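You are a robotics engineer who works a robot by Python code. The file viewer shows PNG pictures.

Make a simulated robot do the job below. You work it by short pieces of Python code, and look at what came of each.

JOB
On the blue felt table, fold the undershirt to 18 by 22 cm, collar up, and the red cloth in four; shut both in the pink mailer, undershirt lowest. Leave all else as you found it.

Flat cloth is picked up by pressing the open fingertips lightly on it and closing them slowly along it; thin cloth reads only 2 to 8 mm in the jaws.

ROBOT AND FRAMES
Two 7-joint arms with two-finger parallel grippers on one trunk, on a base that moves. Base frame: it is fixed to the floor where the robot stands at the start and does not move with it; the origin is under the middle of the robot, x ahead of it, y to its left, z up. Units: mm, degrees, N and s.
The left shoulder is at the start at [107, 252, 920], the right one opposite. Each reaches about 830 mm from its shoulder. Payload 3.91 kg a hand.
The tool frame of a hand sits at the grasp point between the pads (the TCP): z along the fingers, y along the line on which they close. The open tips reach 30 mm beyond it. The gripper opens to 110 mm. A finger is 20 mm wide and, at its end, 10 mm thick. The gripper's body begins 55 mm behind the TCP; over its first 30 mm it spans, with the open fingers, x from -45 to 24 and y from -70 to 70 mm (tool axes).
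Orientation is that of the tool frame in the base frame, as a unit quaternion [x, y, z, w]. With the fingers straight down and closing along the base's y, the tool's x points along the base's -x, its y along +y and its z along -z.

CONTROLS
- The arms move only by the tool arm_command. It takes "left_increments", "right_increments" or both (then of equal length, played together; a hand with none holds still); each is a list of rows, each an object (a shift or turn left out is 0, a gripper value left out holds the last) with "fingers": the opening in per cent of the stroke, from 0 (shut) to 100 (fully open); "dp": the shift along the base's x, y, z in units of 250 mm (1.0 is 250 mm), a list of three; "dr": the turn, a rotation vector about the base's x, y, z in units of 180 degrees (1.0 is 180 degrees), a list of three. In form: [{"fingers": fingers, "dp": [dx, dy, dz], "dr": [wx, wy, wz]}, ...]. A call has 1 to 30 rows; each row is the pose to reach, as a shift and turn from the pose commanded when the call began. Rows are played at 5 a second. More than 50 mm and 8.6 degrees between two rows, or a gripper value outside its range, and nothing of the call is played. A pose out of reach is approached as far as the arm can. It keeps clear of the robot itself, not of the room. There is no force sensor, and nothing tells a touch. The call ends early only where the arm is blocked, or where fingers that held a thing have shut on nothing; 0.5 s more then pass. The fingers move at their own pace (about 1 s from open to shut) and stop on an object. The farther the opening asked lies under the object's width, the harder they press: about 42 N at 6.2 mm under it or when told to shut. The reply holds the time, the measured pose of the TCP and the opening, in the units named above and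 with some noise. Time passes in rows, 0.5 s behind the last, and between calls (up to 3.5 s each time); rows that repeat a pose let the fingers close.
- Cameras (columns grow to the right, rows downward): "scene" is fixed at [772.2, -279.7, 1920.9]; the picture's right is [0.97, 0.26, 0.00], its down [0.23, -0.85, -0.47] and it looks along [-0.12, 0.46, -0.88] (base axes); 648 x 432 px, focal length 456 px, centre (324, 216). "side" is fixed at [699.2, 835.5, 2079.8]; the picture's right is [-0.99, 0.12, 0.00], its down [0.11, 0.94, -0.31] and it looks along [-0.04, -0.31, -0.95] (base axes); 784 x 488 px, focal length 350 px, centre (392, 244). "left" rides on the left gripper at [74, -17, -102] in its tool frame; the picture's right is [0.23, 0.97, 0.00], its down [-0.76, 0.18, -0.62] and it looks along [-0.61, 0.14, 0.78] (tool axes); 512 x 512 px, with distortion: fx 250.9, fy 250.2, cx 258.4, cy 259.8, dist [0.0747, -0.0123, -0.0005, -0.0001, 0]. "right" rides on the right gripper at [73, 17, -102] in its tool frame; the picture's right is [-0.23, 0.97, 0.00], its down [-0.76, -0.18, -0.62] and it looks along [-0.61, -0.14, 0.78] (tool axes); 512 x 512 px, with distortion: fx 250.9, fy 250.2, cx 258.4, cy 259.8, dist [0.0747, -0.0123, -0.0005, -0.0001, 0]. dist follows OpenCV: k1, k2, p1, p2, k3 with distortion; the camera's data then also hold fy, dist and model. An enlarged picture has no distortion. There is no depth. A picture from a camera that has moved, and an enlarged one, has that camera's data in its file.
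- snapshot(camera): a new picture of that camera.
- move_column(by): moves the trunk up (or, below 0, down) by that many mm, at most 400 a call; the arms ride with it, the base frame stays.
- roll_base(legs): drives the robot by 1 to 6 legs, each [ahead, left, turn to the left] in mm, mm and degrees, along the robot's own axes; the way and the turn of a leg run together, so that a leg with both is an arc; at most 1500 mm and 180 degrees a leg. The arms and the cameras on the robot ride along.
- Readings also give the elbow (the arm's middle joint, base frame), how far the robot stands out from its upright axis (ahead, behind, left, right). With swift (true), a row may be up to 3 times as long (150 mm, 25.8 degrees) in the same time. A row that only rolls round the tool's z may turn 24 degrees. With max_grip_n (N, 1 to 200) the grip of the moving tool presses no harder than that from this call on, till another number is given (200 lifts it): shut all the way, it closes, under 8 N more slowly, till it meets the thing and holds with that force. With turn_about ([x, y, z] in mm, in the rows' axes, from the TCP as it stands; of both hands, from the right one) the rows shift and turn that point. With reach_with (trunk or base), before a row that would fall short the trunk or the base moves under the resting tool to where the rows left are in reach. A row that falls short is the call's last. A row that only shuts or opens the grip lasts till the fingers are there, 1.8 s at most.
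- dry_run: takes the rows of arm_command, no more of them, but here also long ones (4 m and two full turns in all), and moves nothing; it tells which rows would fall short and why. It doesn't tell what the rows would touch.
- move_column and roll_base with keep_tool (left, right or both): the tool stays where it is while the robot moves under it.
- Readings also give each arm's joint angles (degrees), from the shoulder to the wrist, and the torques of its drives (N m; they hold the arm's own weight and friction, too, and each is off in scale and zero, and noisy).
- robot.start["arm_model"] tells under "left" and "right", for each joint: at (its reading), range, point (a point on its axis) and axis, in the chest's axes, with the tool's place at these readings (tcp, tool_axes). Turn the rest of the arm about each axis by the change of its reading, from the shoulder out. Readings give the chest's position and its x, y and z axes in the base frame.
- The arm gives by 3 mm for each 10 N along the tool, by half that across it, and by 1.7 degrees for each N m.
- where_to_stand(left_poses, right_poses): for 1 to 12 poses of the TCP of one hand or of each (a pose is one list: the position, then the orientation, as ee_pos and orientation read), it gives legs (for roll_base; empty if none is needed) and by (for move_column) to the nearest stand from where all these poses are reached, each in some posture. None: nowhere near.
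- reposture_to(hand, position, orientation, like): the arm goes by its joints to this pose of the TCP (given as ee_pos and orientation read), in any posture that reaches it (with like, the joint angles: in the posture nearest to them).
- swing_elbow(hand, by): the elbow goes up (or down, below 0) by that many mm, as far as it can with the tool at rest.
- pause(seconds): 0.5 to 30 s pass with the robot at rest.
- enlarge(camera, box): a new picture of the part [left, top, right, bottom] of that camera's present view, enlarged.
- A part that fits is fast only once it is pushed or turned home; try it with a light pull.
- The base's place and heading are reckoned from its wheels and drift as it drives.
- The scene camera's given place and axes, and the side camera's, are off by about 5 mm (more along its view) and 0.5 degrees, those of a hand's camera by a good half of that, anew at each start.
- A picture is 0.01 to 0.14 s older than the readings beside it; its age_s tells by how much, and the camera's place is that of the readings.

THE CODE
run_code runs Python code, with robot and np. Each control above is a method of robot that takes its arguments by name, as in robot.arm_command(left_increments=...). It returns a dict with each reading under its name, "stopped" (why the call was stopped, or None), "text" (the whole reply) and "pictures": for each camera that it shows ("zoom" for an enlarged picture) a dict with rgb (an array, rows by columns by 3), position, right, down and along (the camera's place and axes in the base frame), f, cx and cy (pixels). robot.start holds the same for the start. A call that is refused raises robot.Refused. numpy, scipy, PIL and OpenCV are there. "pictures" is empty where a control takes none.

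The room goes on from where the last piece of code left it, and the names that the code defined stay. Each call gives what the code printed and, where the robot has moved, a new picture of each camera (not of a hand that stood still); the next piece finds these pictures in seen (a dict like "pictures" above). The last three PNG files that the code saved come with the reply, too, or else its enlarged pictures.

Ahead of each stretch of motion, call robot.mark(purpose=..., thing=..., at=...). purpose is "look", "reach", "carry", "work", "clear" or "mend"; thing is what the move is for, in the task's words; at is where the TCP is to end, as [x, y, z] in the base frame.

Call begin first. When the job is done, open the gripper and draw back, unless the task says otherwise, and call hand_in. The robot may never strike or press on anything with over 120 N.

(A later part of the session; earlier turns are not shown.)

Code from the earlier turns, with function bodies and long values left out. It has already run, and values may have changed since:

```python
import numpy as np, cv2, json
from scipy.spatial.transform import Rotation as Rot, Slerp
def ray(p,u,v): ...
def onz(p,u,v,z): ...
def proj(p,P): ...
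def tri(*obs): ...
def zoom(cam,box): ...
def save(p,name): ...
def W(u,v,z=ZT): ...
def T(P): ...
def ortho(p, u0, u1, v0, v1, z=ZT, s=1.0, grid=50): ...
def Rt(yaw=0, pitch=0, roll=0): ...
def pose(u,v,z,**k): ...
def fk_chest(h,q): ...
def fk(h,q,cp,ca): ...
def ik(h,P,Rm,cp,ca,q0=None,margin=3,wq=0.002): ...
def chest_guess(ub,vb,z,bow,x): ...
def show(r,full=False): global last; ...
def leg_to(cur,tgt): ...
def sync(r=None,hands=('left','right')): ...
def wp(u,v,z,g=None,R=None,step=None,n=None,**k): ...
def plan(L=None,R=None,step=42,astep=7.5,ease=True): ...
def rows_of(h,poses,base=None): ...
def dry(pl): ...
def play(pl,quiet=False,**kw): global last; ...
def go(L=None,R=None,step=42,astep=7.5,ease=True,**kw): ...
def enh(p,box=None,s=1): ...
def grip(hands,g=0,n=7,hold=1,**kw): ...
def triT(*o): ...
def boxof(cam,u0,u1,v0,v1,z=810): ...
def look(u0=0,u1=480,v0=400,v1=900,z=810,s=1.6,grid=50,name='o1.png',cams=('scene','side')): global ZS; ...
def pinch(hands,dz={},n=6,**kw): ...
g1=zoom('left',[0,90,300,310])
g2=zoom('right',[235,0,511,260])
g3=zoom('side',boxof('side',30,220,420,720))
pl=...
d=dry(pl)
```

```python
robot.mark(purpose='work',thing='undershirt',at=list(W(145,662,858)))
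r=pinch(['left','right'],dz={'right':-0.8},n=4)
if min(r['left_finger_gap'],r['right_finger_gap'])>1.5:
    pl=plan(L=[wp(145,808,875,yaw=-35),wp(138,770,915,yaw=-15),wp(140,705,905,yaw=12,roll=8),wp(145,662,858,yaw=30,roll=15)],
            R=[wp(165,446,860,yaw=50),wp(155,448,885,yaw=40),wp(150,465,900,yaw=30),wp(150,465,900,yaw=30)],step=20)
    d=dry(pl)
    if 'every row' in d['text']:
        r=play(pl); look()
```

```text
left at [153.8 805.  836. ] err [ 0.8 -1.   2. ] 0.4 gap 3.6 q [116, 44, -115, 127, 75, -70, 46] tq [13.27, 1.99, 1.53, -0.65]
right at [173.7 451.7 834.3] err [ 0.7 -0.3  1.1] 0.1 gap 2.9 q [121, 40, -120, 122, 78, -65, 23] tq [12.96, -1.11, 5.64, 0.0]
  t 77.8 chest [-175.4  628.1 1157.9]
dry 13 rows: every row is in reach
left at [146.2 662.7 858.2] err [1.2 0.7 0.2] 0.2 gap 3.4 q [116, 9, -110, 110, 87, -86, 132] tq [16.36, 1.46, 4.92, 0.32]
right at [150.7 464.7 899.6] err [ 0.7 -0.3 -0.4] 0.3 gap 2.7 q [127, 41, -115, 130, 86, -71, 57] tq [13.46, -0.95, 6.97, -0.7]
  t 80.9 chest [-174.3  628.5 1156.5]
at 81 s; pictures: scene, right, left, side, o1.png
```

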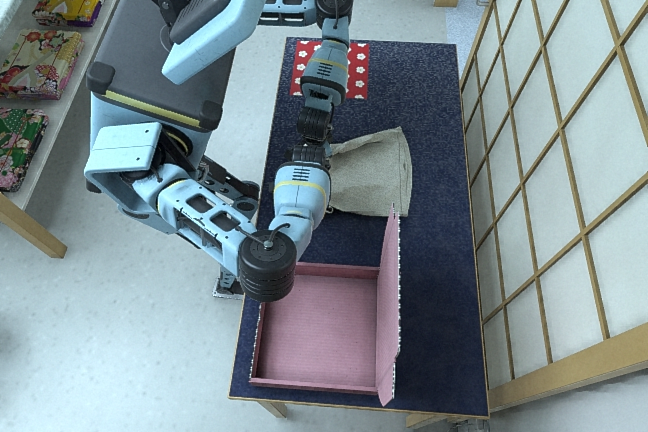

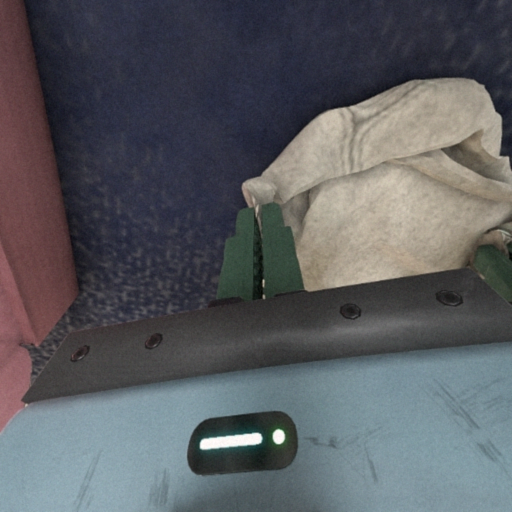

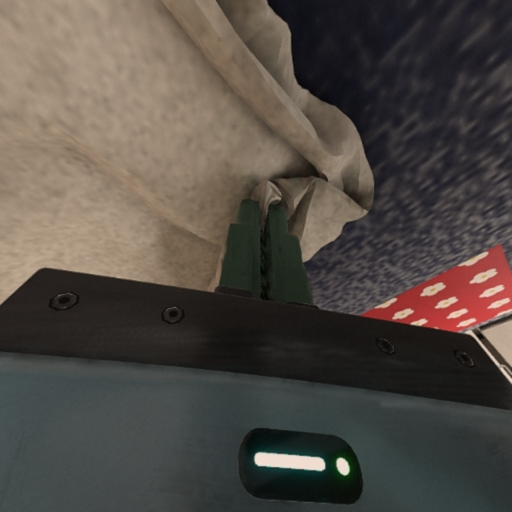

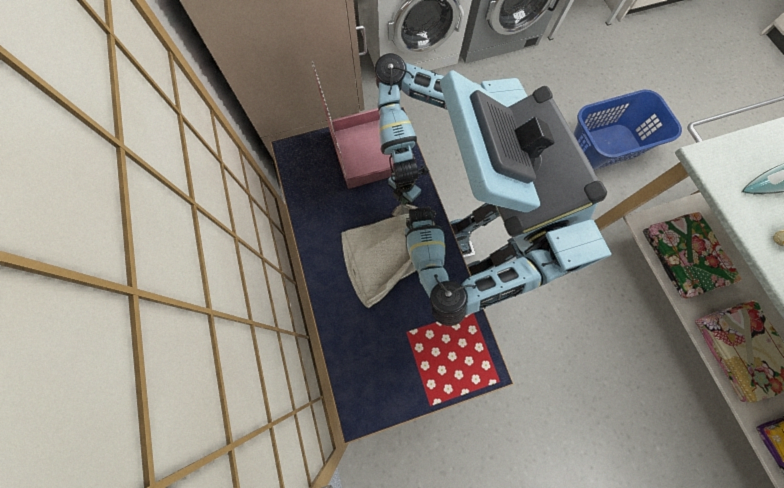

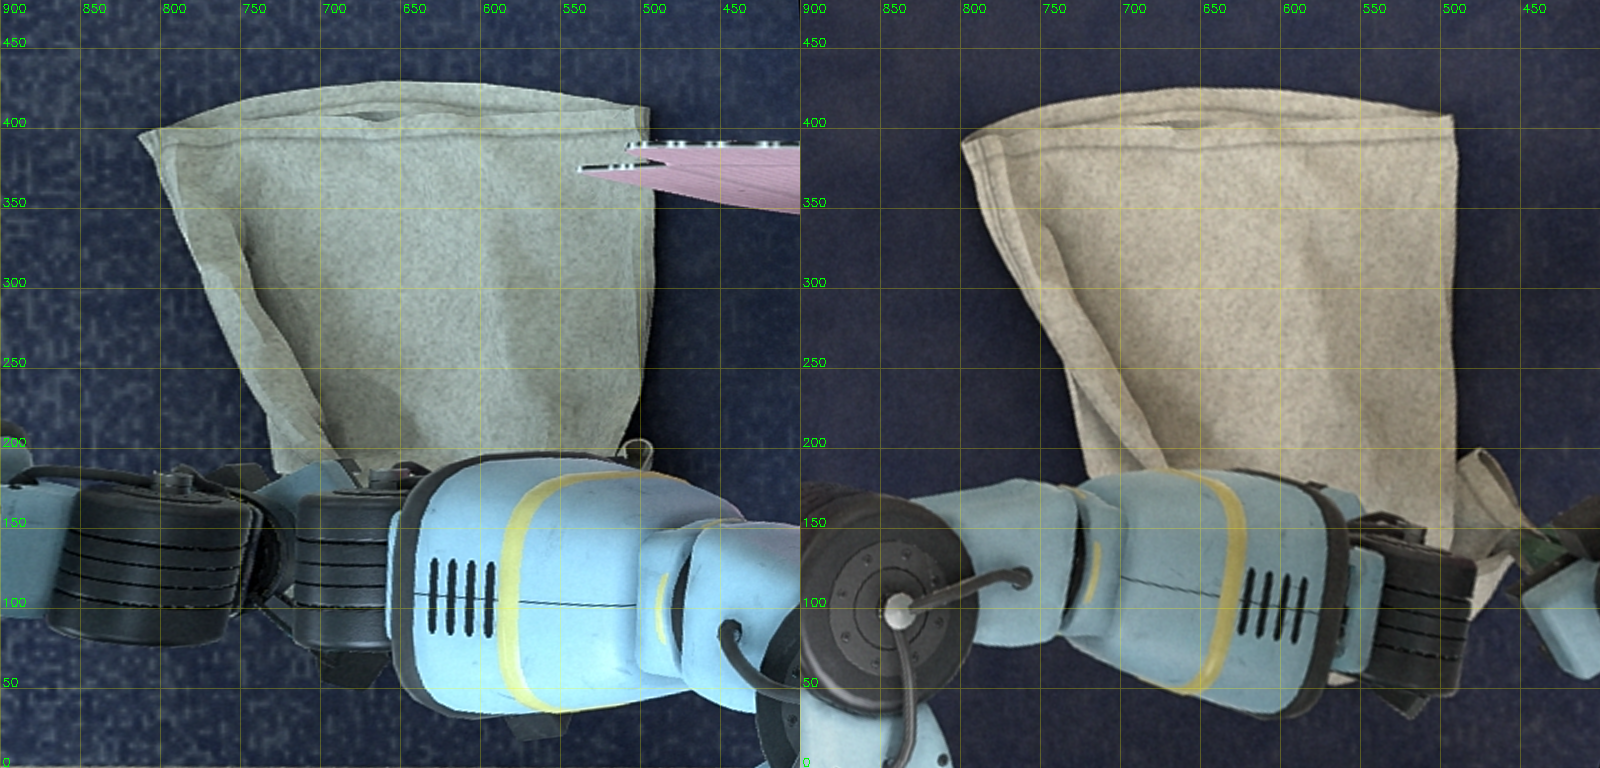

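```python
H6={k:seen[k] for k in seen}
save(np.hstack([ortho(H6['left'],20,260,540,820,z=815,s=2.6,grid=20),ortho(H6['right'],20,260,430,720,z=815,s=2.6,grid=20)]),'o1.png')
print(T(H6['left']['position']),T(H6['right']['position']))
```

```text
[ 88.8 585.1 943.7] [  77.8  442.1 1001.8]
at 81 s; pictures: o1.png
```

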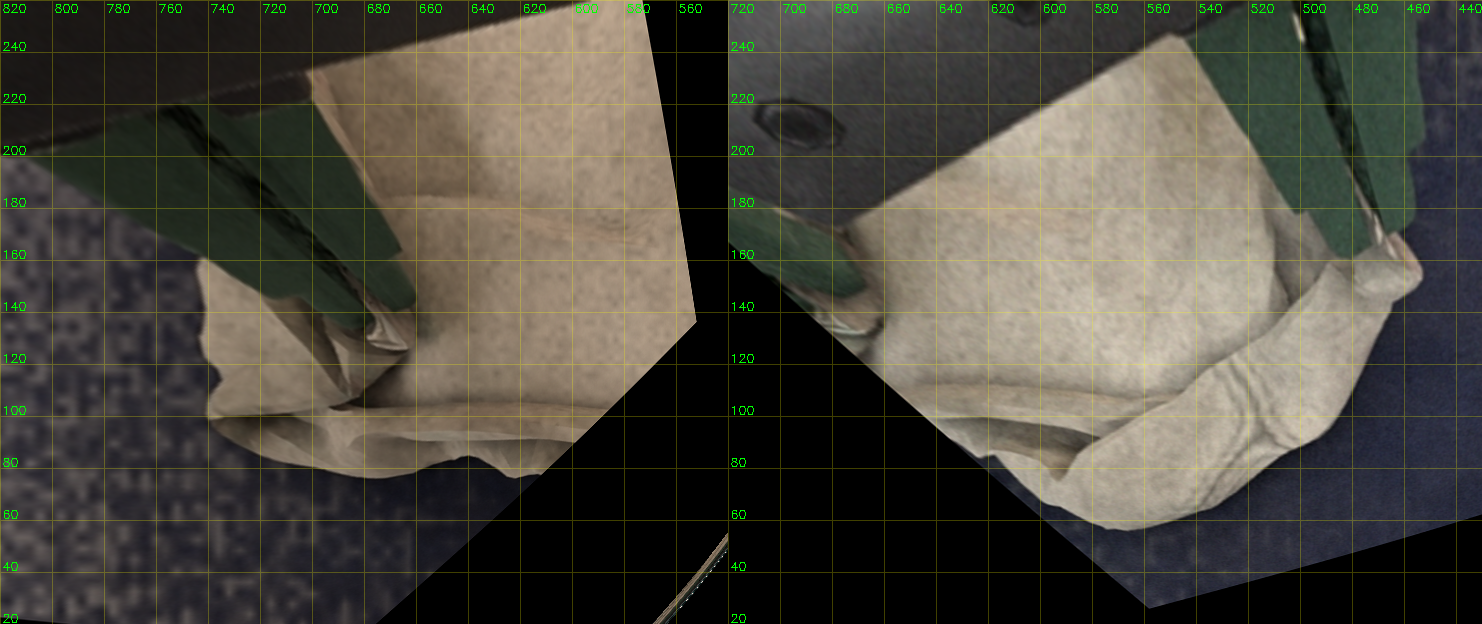

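```python
pl=plan(L=[wp(145,662,851,g=22,n=3),wp(147,660,890,g=30),wp(215,715,935,g=36,yaw=15,pitch=5),wp(310,775,930,yaw=0,pitch=5),wp(365,788,900,yaw=0,pitch=0)],
        R=[wp(150,465,900),wp(150,475,915,yaw=22),wp(150,520,935,yaw=5),wp(152,585,915,yaw=-15,roll=-8),wp(158,622,862,yaw=-30,roll=-15)],step=24)
d=dry(pl)
if 'every row' in d['text']:
    robot.mark(purpose='work',thing='undershirt',at=list(W(158,622,862)))
    r=play(pl); look()
```

```text
dry 18 rows: every row is in reach
left at [365.4 788.3 899.9] err [ 0.4  0.3 -0.1] 0.3 gap 35.3 q [117, 28, -103, 79, 94, -78, 51] tq [21.53, 1.11, 4.77, -1.2]
right at [159.2 621.7 861.7] err [ 1.2 -0.3 -0.3] 0.2 gap 2.7 q [122, 2, -115, 103, 94, -80, 128] tq [15.41, -0.39, 7.4, -1.74]
  t 85.4 chest [-174.3  628.5 1157. ]
at 85 s; pictures: scene, right, left, side, o1.png
```

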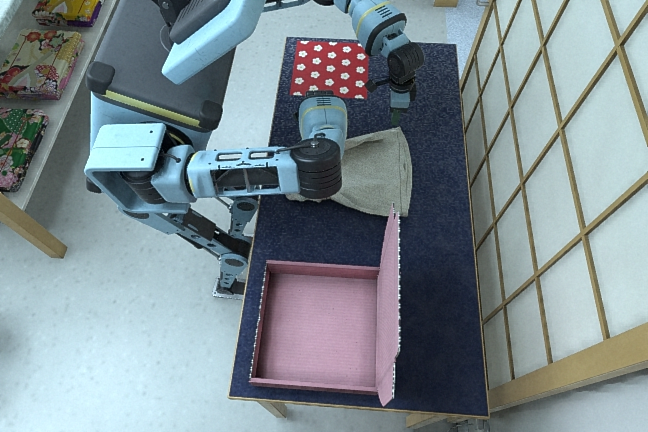

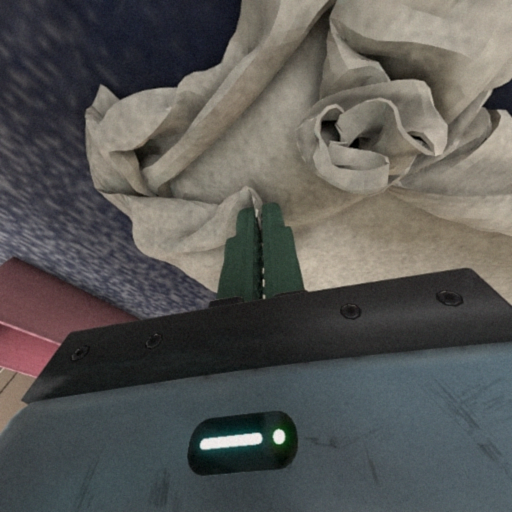

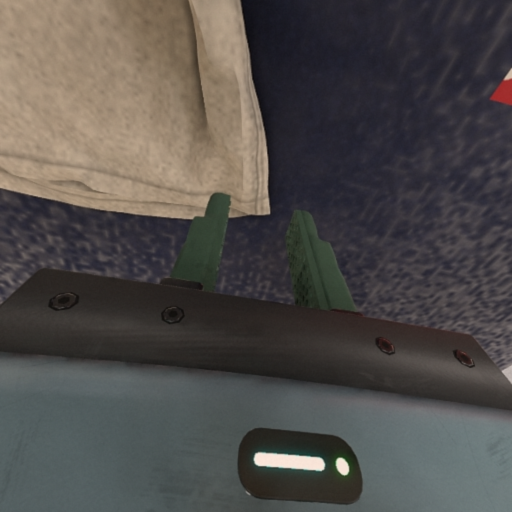

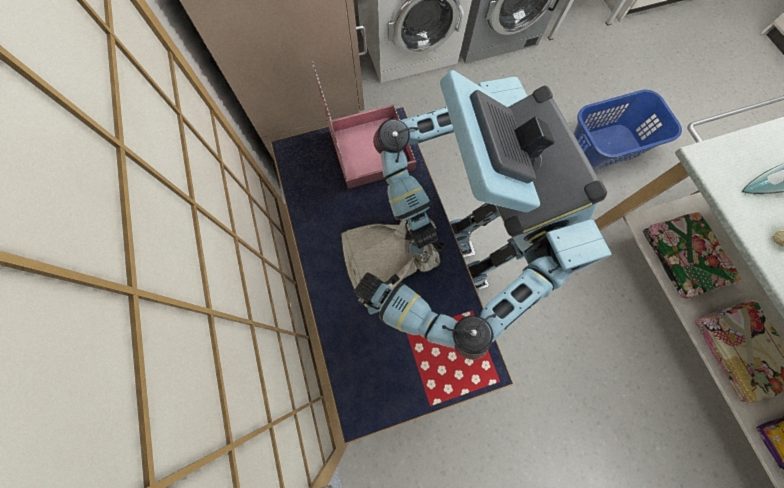

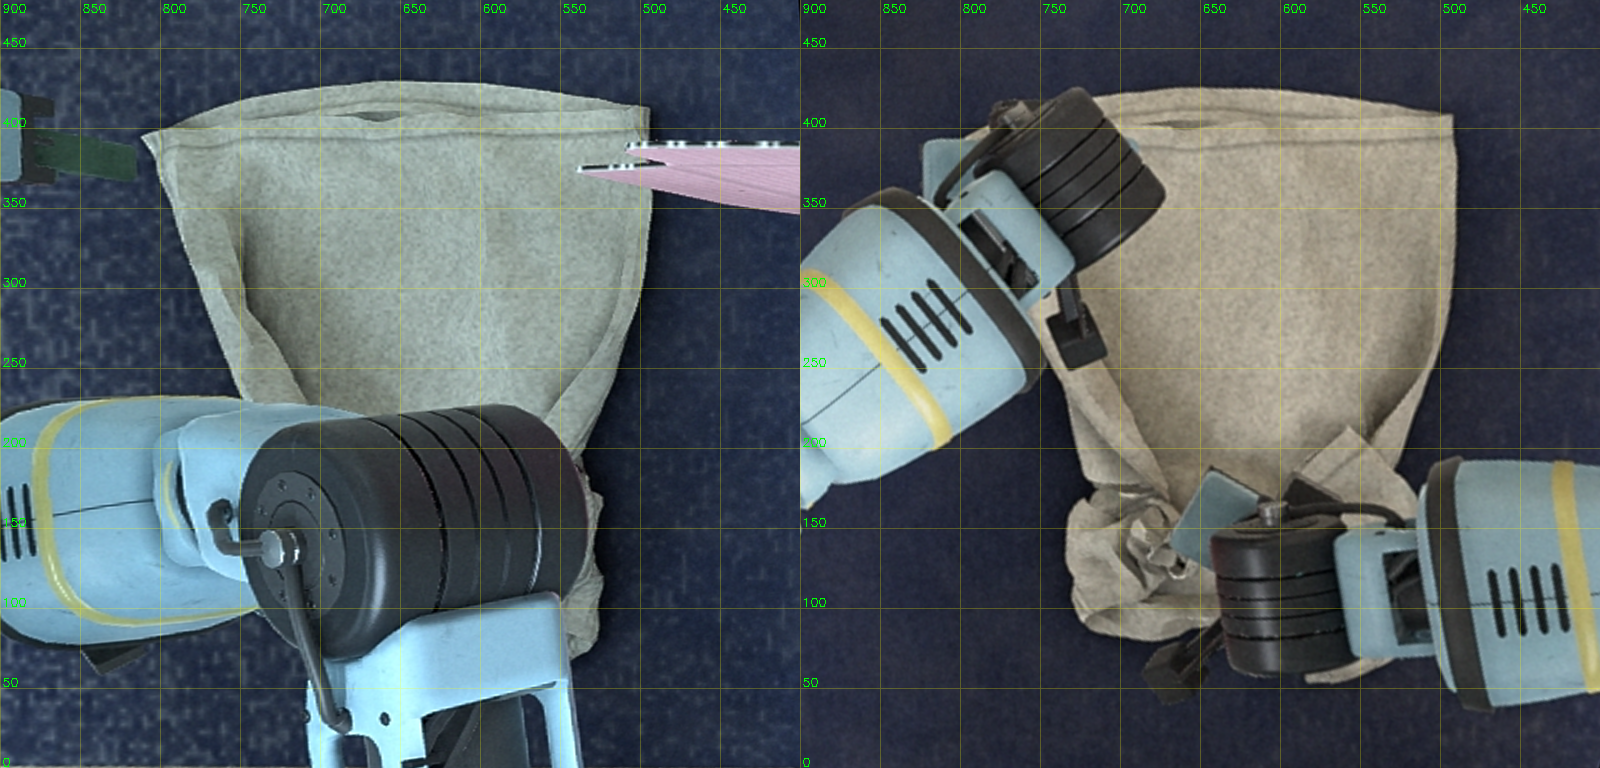

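```python
H7={k:seen[k] for k in seen}
save(np.hstack([ortho(H7['right'],20,260,470,780,z=820,s=2.6,grid=20),ortho(H7['left'],220,460,640,860,z=820,s=2.6,grid=20)]),'o1.png')
print(T(H7['left']['position']),T(H7['right']['position']))
save(ZS['side'],'c1.png')
```

```text
[ 290.3  769.9 1002.3] [103.5 697.3 947.3]
at 85 s; pictures: o1.png, c1.png
```

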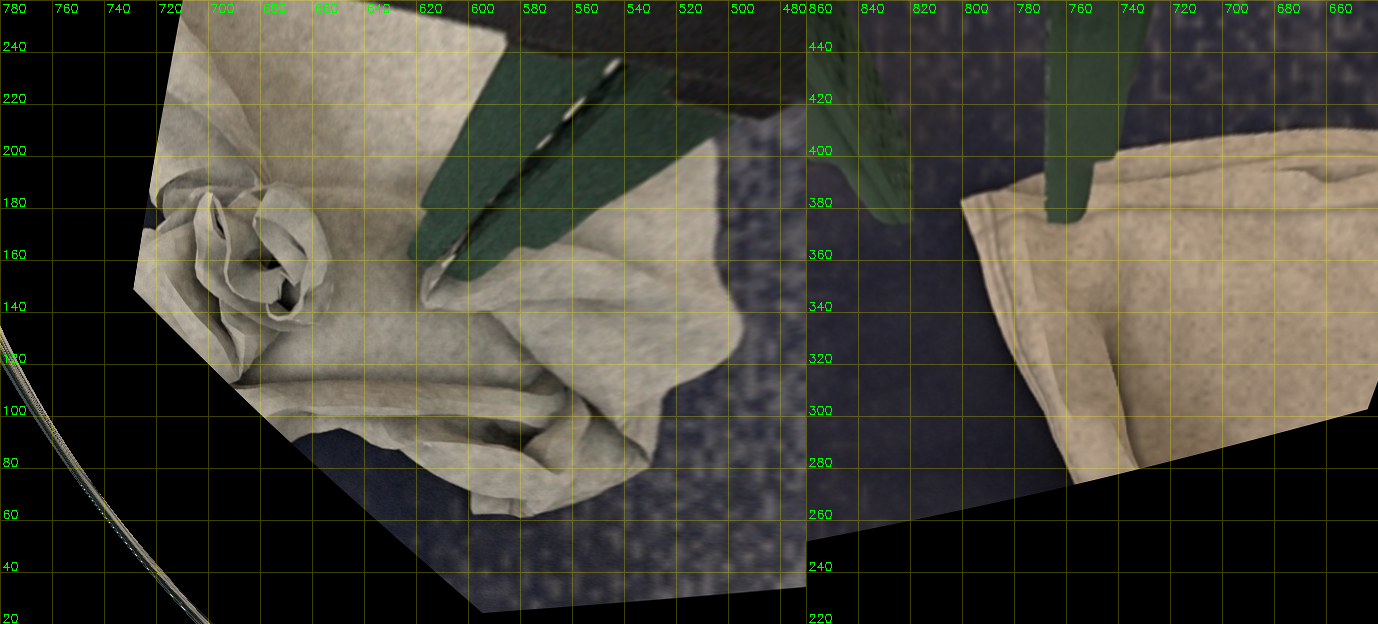

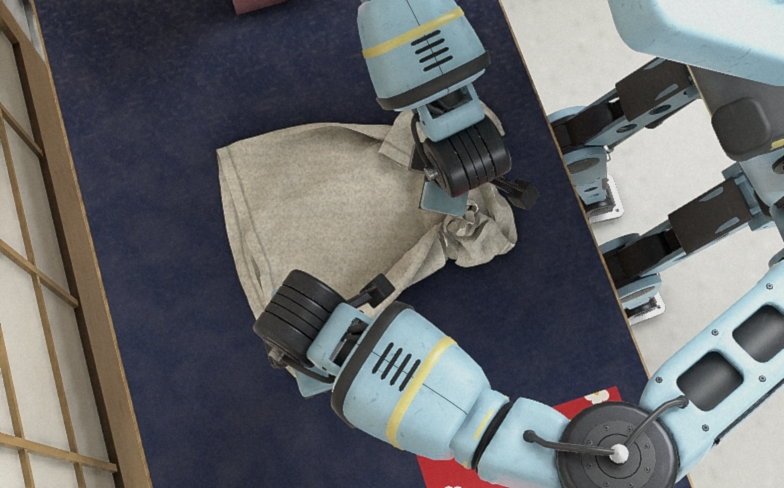

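```python
pl=plan(L=[wp(373,788,848),wp(373,788,834,step=7)],R=[wp(178,658,864,yaw=-30,roll=-15),wp(182,664,857,yaw=-30,roll=-15)],step=18)
d=dry(pl)
if 'every row' in d['text']:
    robot.mark(purpose='work',thing='undershirt',at=list(W(182,664,857)))
    r=play(pl); look()
```

```text
dry 6 rows: every row is in reach
left at [373.5 788.2 834.5] err [0.5 0.2 0.5] 0.4 gap 35.3 q [111, 25, -105, 73, 91, -72, 49] tq [20.62, 2.38, 3.7, -0.59]
right at [183.5 664.1 856.6] err [ 1.5  0.1 -0.4] 0.2 gap 2.7 q [120, -5, -113, 91, 95, -82, 123] tq [16.1, -0.41, 7.42, -1.61]
  t 86.9 chest [-174.9  628.4 1158. ]
at 87 s; pictures: scene, right, left, side, o1.png
```

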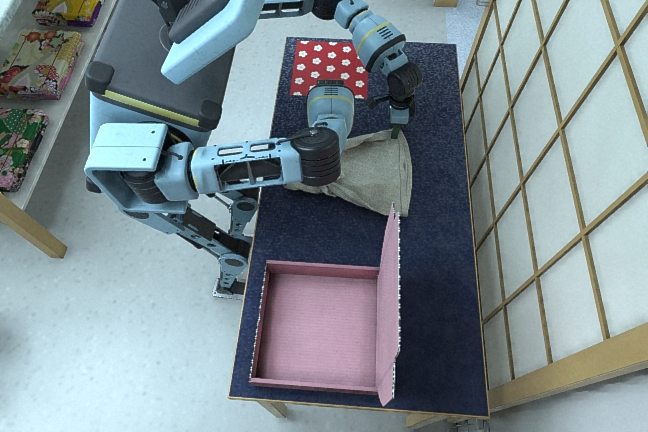

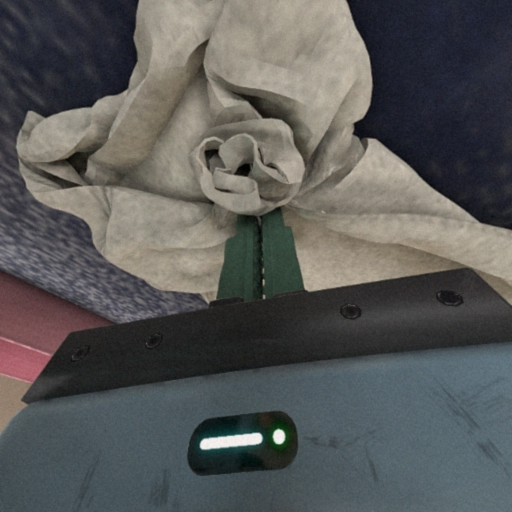

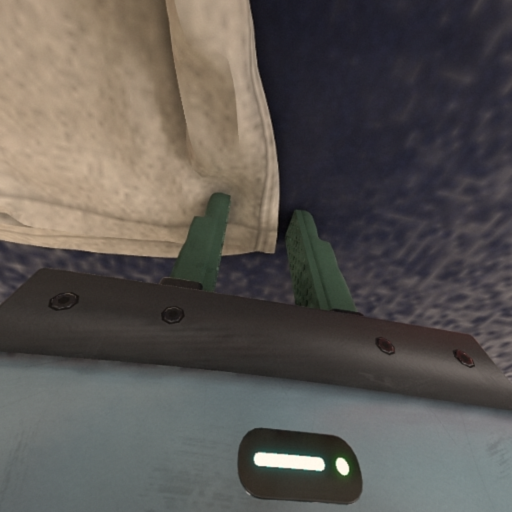

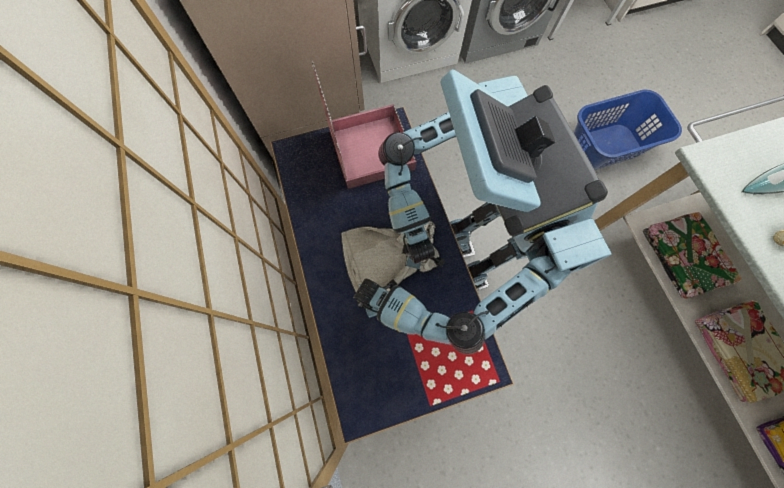

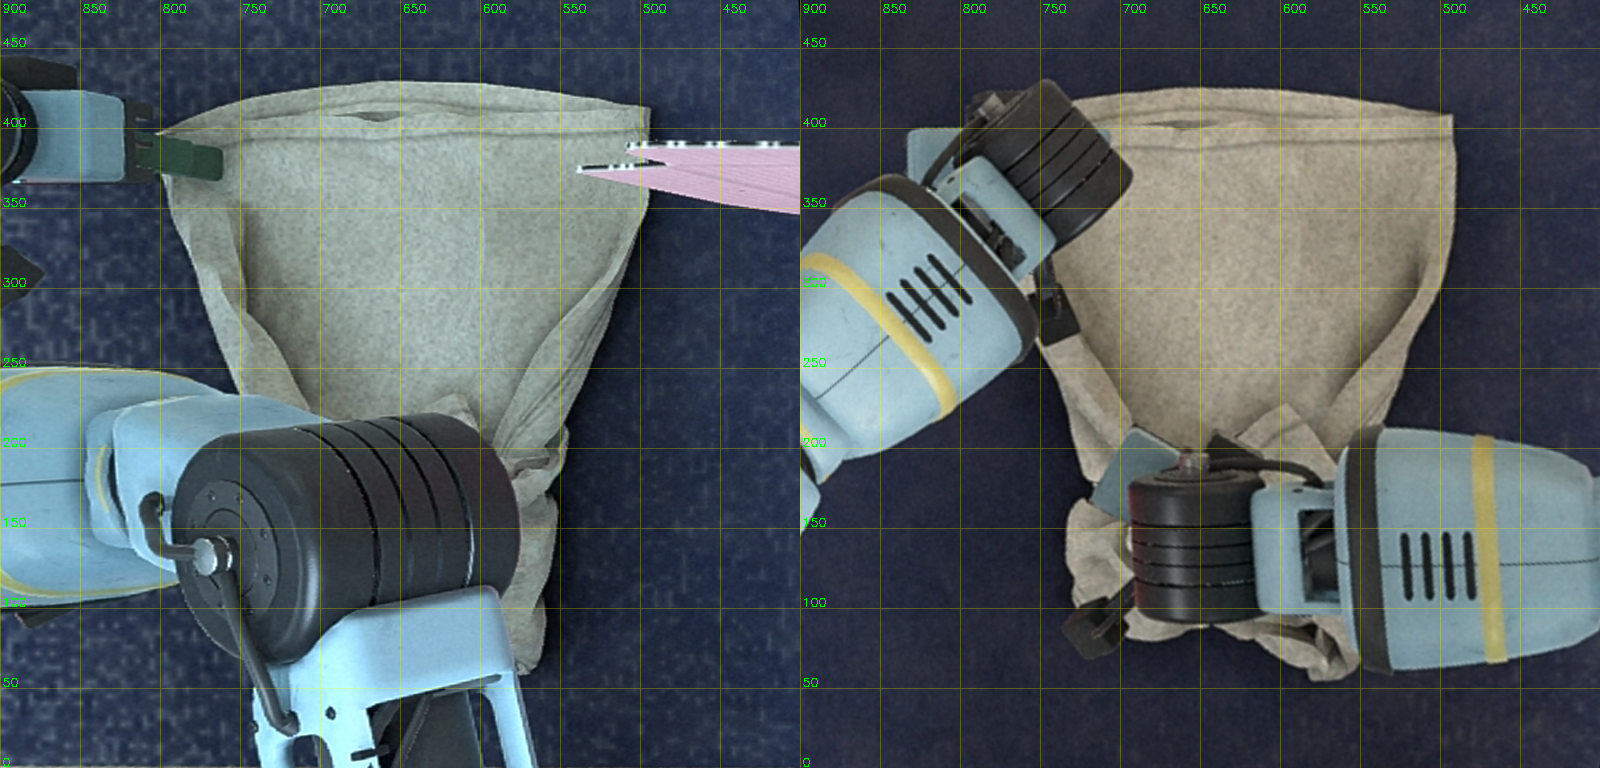

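```python
H8={k:seen[k] for k in seen}
k1=zoom('right',[160,90,340,250])
a=cv2.resize(H7['right']['rgb'][60:220,280:460],None,fx=3.2,fy=3.2,interpolation=cv2.INTER_CUBIC)
b=cv2.resize(H8['right']['rgb'][90:250,160:340],None,fx=3.2,fy=3.2,interpolation=cv2.INTER_CUBIC)
save(np.hstack([a,b]),'c1.png')
for p7,p8 in [((331,130),(214,158)),((388,172),(258,199)),((340,185),(215,200)),((440,150),(302,177)),((385,103),(256,137)),((315,160),(198,180))]:
    print(triT((H7['right'],*p7),(H8['right'],*p8)))
```

```text
(array([139.3, 674. , 840.8]), [0.3, 0.3])
(array([160.5, 684.3, 854.5]), [0.7, 0.7])
(array([149.7, 671.5, 860.4]), [1.2, 1.2])
(array([168.9, 699.8, 843.6]), [0.1, 0.1])
(array([145.9, 691.7, 834.1]), [0.3, 0.3])
(array([140.4, 666.6, 851.3]), [0.6, 0.6])
at 87 s; pictures: c1.png
```

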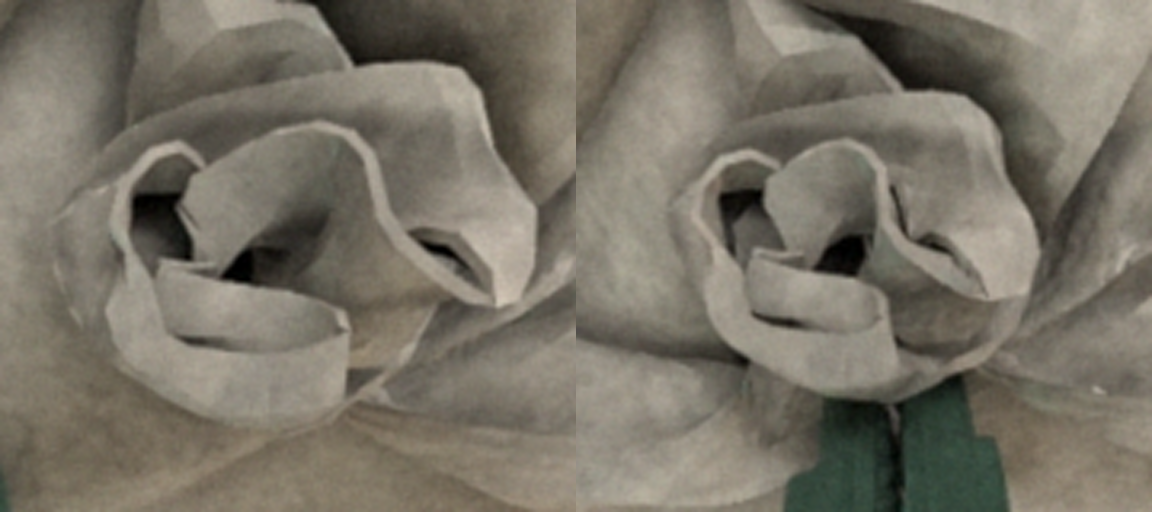

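```python
pl=plan(R=[wp(184,664,854,g=18,n=3),wp(190,662,900,g=30,yaw=-20,roll=-10),wp(156,678,912,g=58,yaw=0,roll=5),wp(152,679,867,yaw=0,roll=8,step=16)],step=22)
d=dry(pl)
if 'every row' in d['text']:
    robot.mark(purpose='reach',thing='undershirt',at=list(W(152,679,867)))
    r=play(pl)
```

```text
dry 13 rows: every row is in reach
right at [153.2 679.4 867.2] err [1.2 0.4 0.2] 0.2 gap 57.5 q [118, 7, -108, 108, 85, -64, 101] tq [15.27, -0.15, 8.02, -0.94]
  t 90.2 chest [-174.   628.4 1155.7]
at 90 s; pictures: scene, right, side
```

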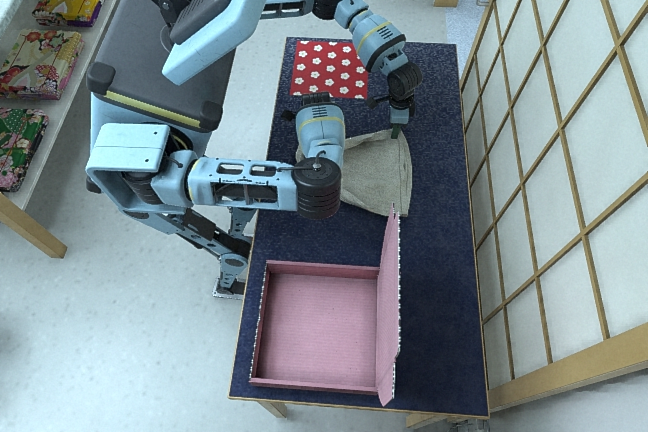

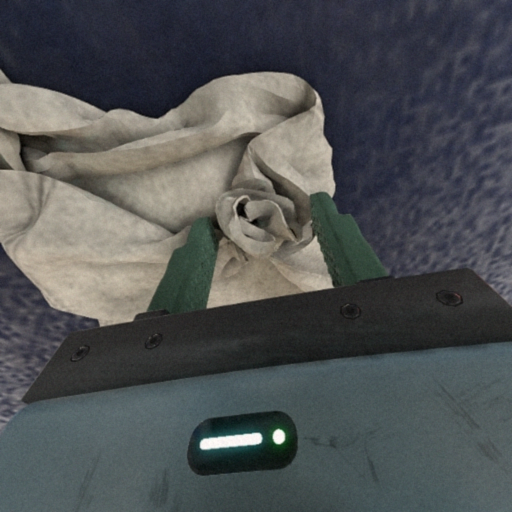

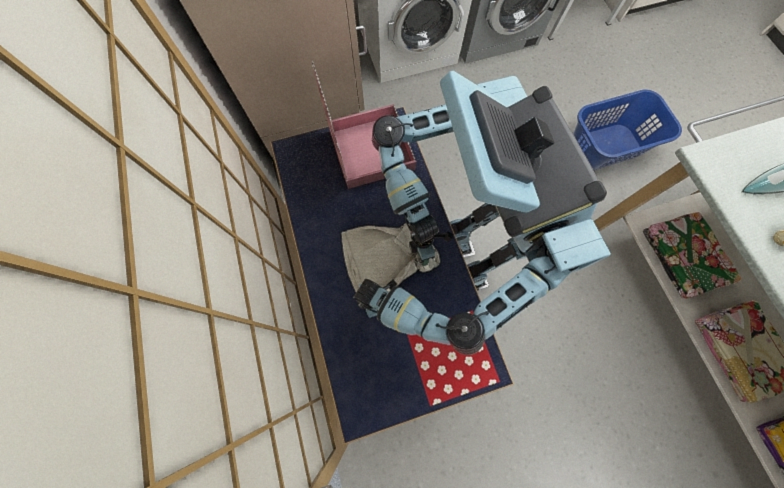

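```python
def tp(u,v,z,g=None,step=None,n=None,back=30,**k):
    R=k['R'] if 'R' in k else Rt(**k)
    return dict(p=W(u,v,z)-back*R.as_matrix()[:,2],R=R,g=g,step=step,n=n)
def tipof(h,r=None):
    r=r or last; return T(np.array(r[h+'_ee_pos'])+30*Rot.from_quat(r[h+'_orientation']).as_matrix()[:,2])
robot.mark(purpose='work',thing='undershirt',at=list(W(152,645,848)))
r=pinch(['left','right'],dz={'left':-0.7},n=4)
if min(r['left_finger_gap'],r['right_finger_gap'])>1.5:
    pl=plan(R=[tp(152,675,840,roll=22),tp(152,664,827,roll=45)],step=20)
    d=dry(pl)
    if 'every row' in d['text']:
        r=play(pl); look()
```

```text
left at [373.5 787.9 834.1] err [ 0.5 -0.1  0.8] 0.4 gap 2.7 q [111, 25, -105, 73, 91, -73, 49] tq [20.64, 1.92, 3.91, -0.94]
right at [152.2 679.  867.1] err [0.2 0.  0.1] 0.2 gap 5.0 q [118, 7, -108, 108, 85, -64, 101] tq [15.61, -0.48, 8.09, -0.81]
  t 101.8 chest [-174.2  628.3 1155.7]
dry 6 rows: every row is in reach
right at [151.9 642.3 848.2] err [-0.1 -0.5  0. ] 0.2 gap 4.8 q [102, 34, -107, 119, 67, -30, 90] tq [14.21, -0.27, 8.08, 1.67]
  t 103.4 chest [-174.8  628.6 1157.6]
at 104 s; pictures: scene, right, left, side, o1.png
```

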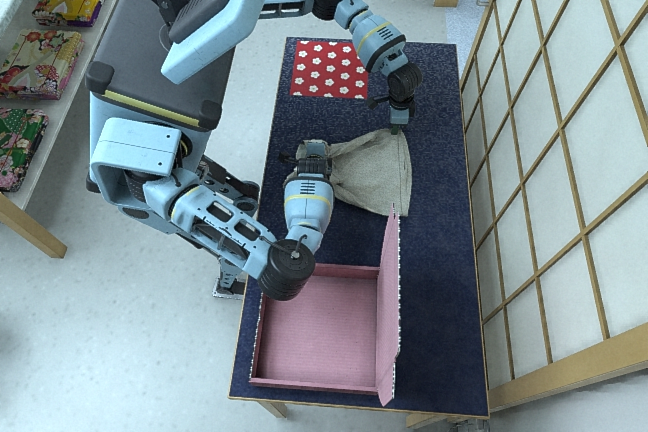

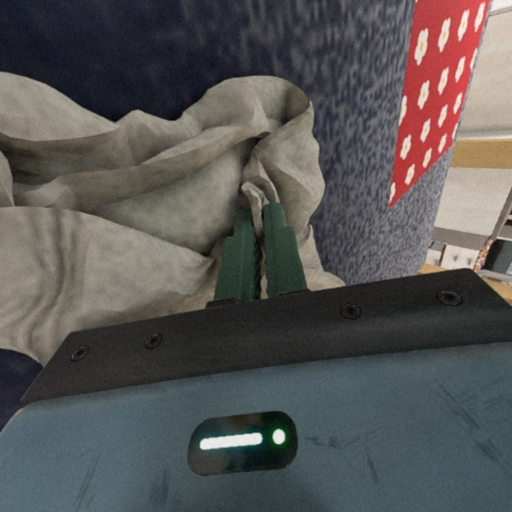

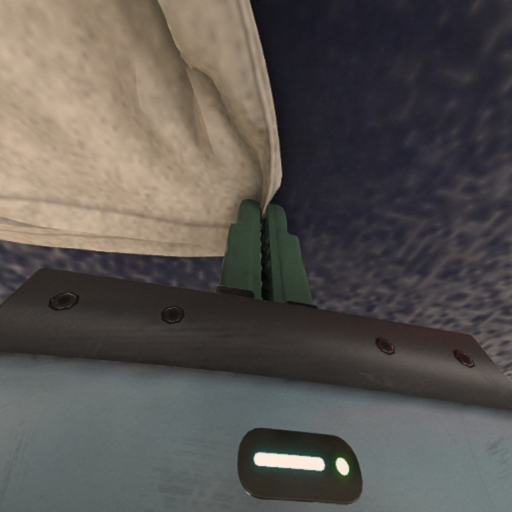

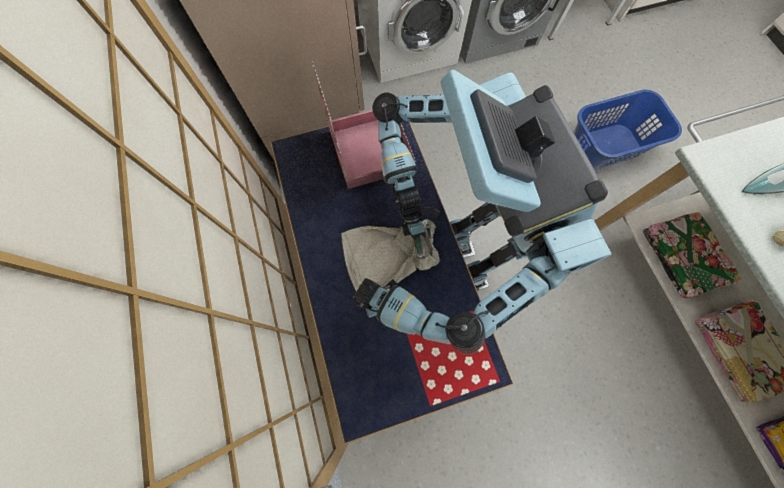

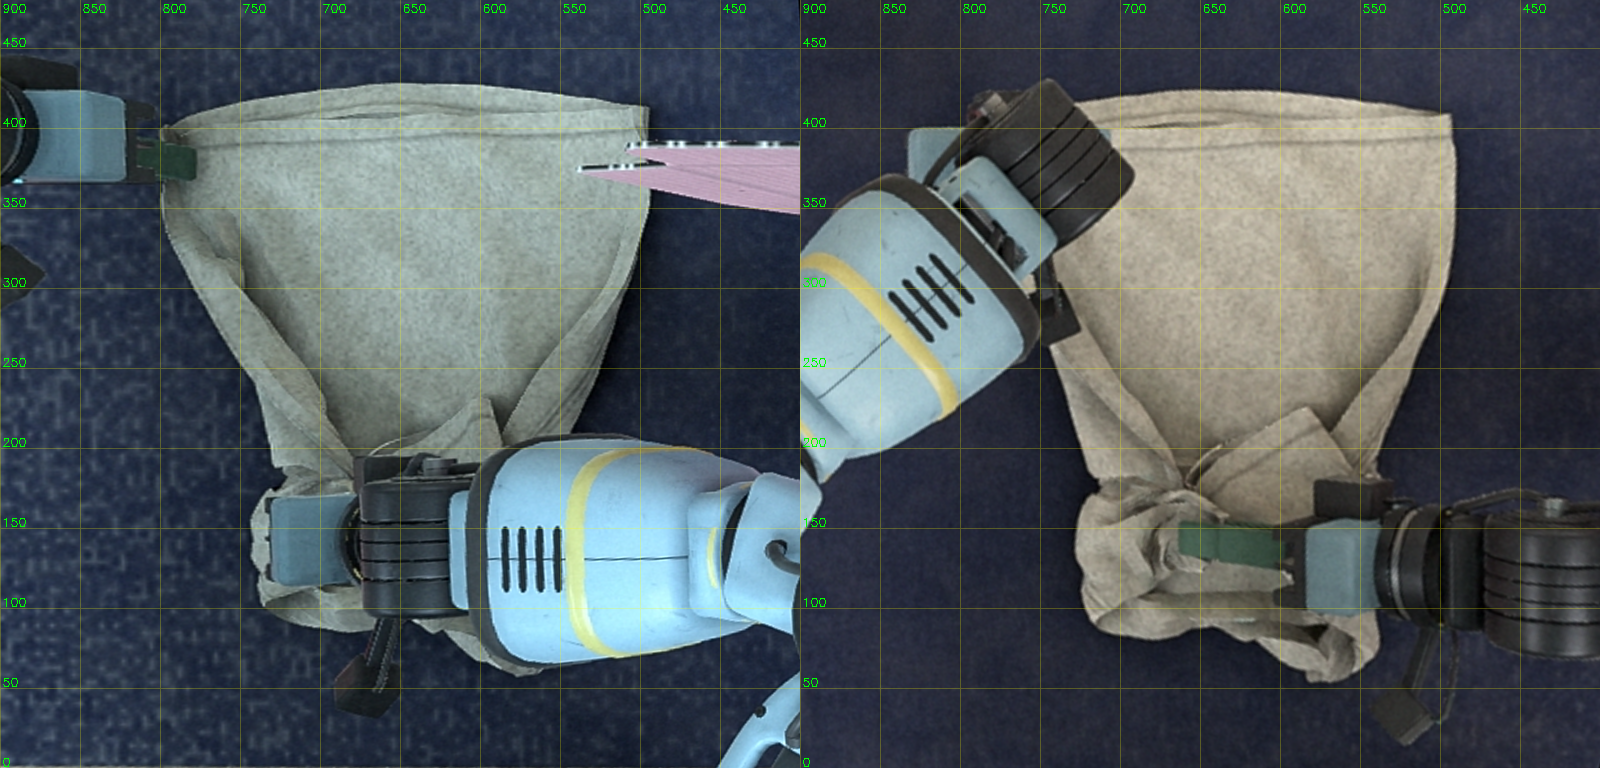

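```python
robot.mark(purpose='clear',thing='undershirt',at=list(W(75,500,960)))
pl=plan(R=[tp(152,654,826,roll=45,step=10),tp(152,652,830,roll=45,g=16,n=2.5),tp(148,610,868,roll=40,g=22),wp(90,490,965,roll=10,g=40)],
        L=[wp(373,788,833.3),wp(373,788,833.3),tp(376,778,836,roll=5,pitch=3),tp(380,738,858,roll=16,pitch=10)],step=30)
d=dry(pl)
if 'every row' in d['text']:
    r=play(pl)
    robot.mark(purpose='work',thing='undershirt',at=list(W(378,660,845)))
    pl=plan(L=[tp(384,700,850,roll=27,pitch=14),tp(386,674,823,roll=36,pitch=16)],step=18)
    d=dry(pl)
    if 'every row' in d['text']:
        r=play(pl); look()
```

```text
dry 11 rows: every row is in reach
left at [375.2 730.4 886. ] err [ 0.4  0.5 -0.4] 0.3 gap 2.7 q [118, 13, -109, 75, 81, -82, 64] tq [22.44, 1.97, 4.66, -1.17]
right at [ 90.4 489.7 965. ] err [ 0.4 -0.3  0. ] 0.1 gap 38.6 q [134, 46, -108, 143, 93, -67, 95] tq [11.41, -1.76, 6.48, -1.56]
  t 106.3 chest [-174.3  628.5 1157.1]
dry 6 rows: every row is in reach
left at [378.5 657.1 845.4] err [ 0.8  0.1 -0.9] 0.2 gap 2.5 q [112, -12, -119, 50, 75, -91, 62] tq [21.42, 0.97, 1.99, -2.69]
  t 108.1 chest [-174.3  628.6 1157.2]
at 108 s; pictures: scene, right, left, side, o1.png
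```

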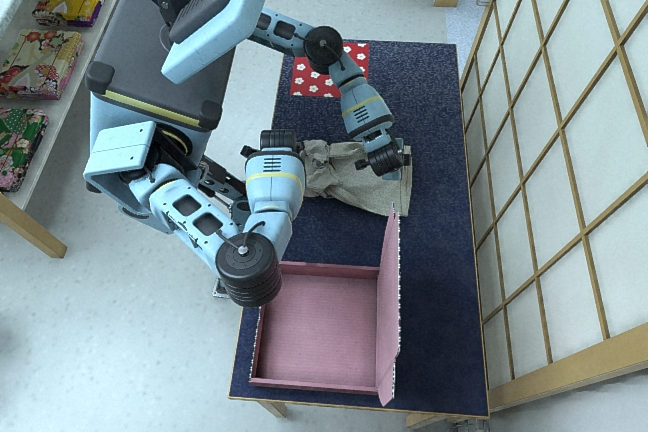

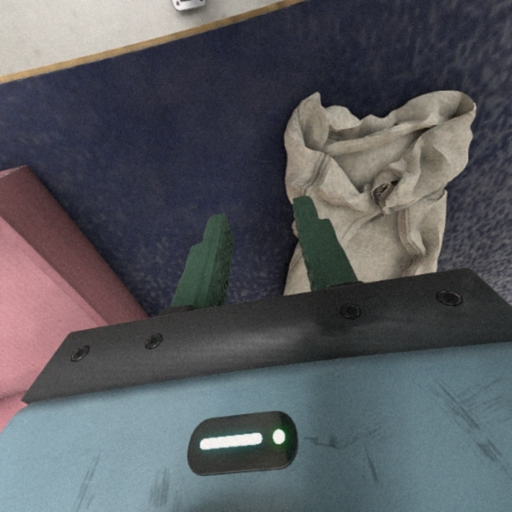

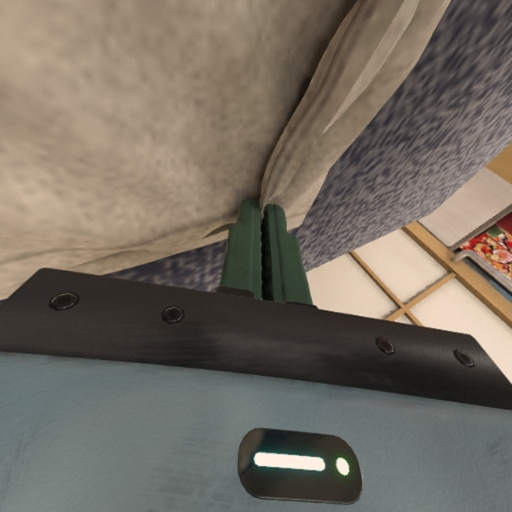

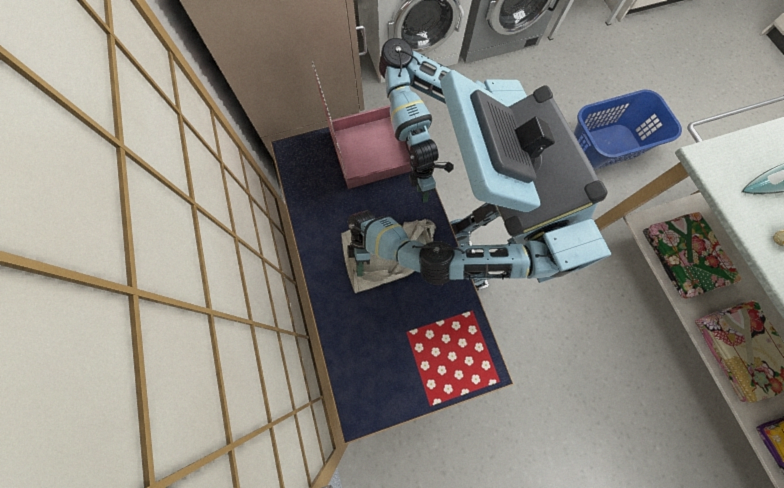

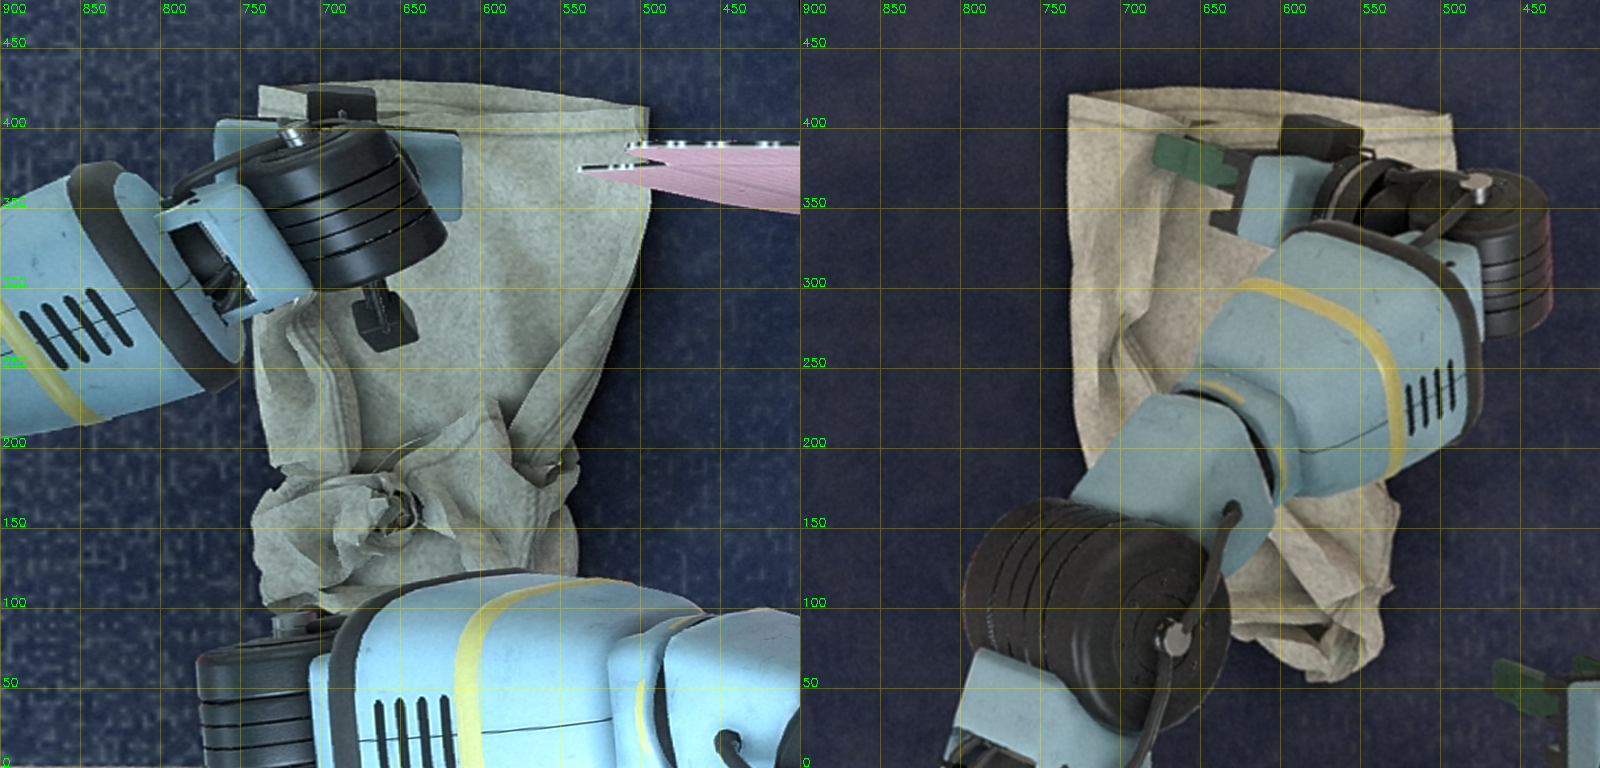

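```python
for pt in (15,20,25):
    pl=plan(L=[tp(386,663,821,roll=36,pitch=16,step=10),tp(386,660,825,roll=36,pitch=16,g=14,n=2.5),tp(384,630,862,roll=26,pitch=18,g=22),tp(386,540,875,roll=6,pitch=pt,g=36),tp(390,504,850,roll=0,pitch=pt)],step=26)
    d=dry(pl)
    if 'every row' in d['text']:
        pl2=plan(L=[tp(386,663,821,roll=36,pitch=16,step=10),tp(386,660,825,roll=36,pitch=16,g=14,n=2.5),tp(384,630,862,roll=26,pitch=18,g=22),tp(386,540,875,roll=6,pitch=pt,g=36),tp(390,504,850,roll=0,pitch=pt),tp(392,503,803,roll=0,pitch=pt)],step=26)
        print(pt); dry(pl2)
```

```text
dry 12 rows: left hand would fall short: row 12 (row 12: the arm would meet the robot's body; short by 11.0 mm and 2.0 degrees; the last pose is in reach with the trunk moved by -50.0 mm; with reach_with the robot looks for a place from which the rows are in reach)
dry 12 rows: every row is in reach
20
dry 13 rows: every row is in reach
dry 12 rows: every row is in reach
25
dry 13 rows: every row is in reach
at 108 s; pictures: scene, side
```

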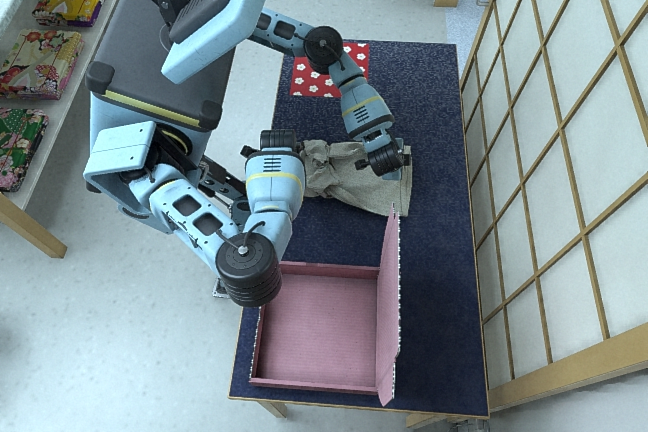

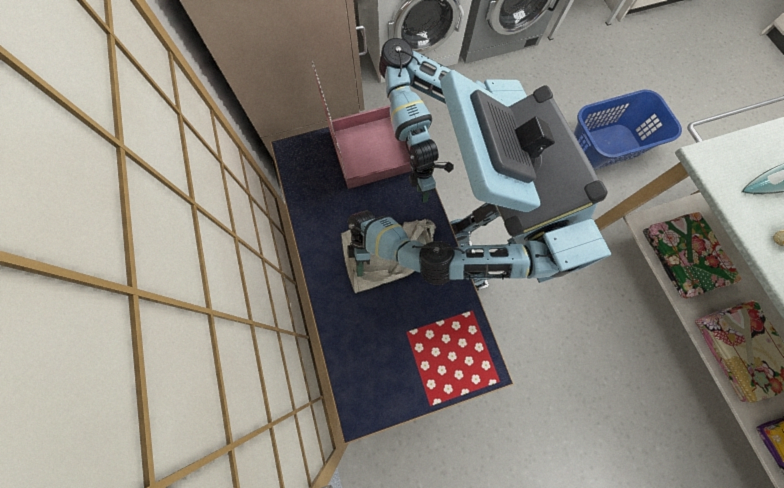

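```python
pt=22
pl=plan(L=[tp(386,663,821,roll=36,pitch=16,step=10),tp(386,660,825,roll=36,pitch=16,g=14,n=2.5),tp(384,630,862,roll=26,pitch=18,g=22),tp(386,545,875,roll=5,pitch=pt,g=36),tp(391,504,845,roll=0,pitch=pt)],step=26)
robot.mark(purpose='reach',thing='undershirt',at=list(W(381,503,836)))
r=play(pl); look()
k1=robot.snapshot(camera='left')['pictures']['left']
save(ortho(k1,280,460,440,680,z=810,s=3,grid=20),'o2.png')
```

```text
left at [380.1 504.4 871.8] err [ 0.3  0.4 -1. ] 0.2 gap 37.2 q [112, -15, -106, 50, 75, -68, 72] tq [21.19, 1.21, 2.95, -1.15]
  t 111.2 chest [-174.2  628.5 1156.5]
at 111 s; pictures: scene, left, side, o1.png, o2.png
```

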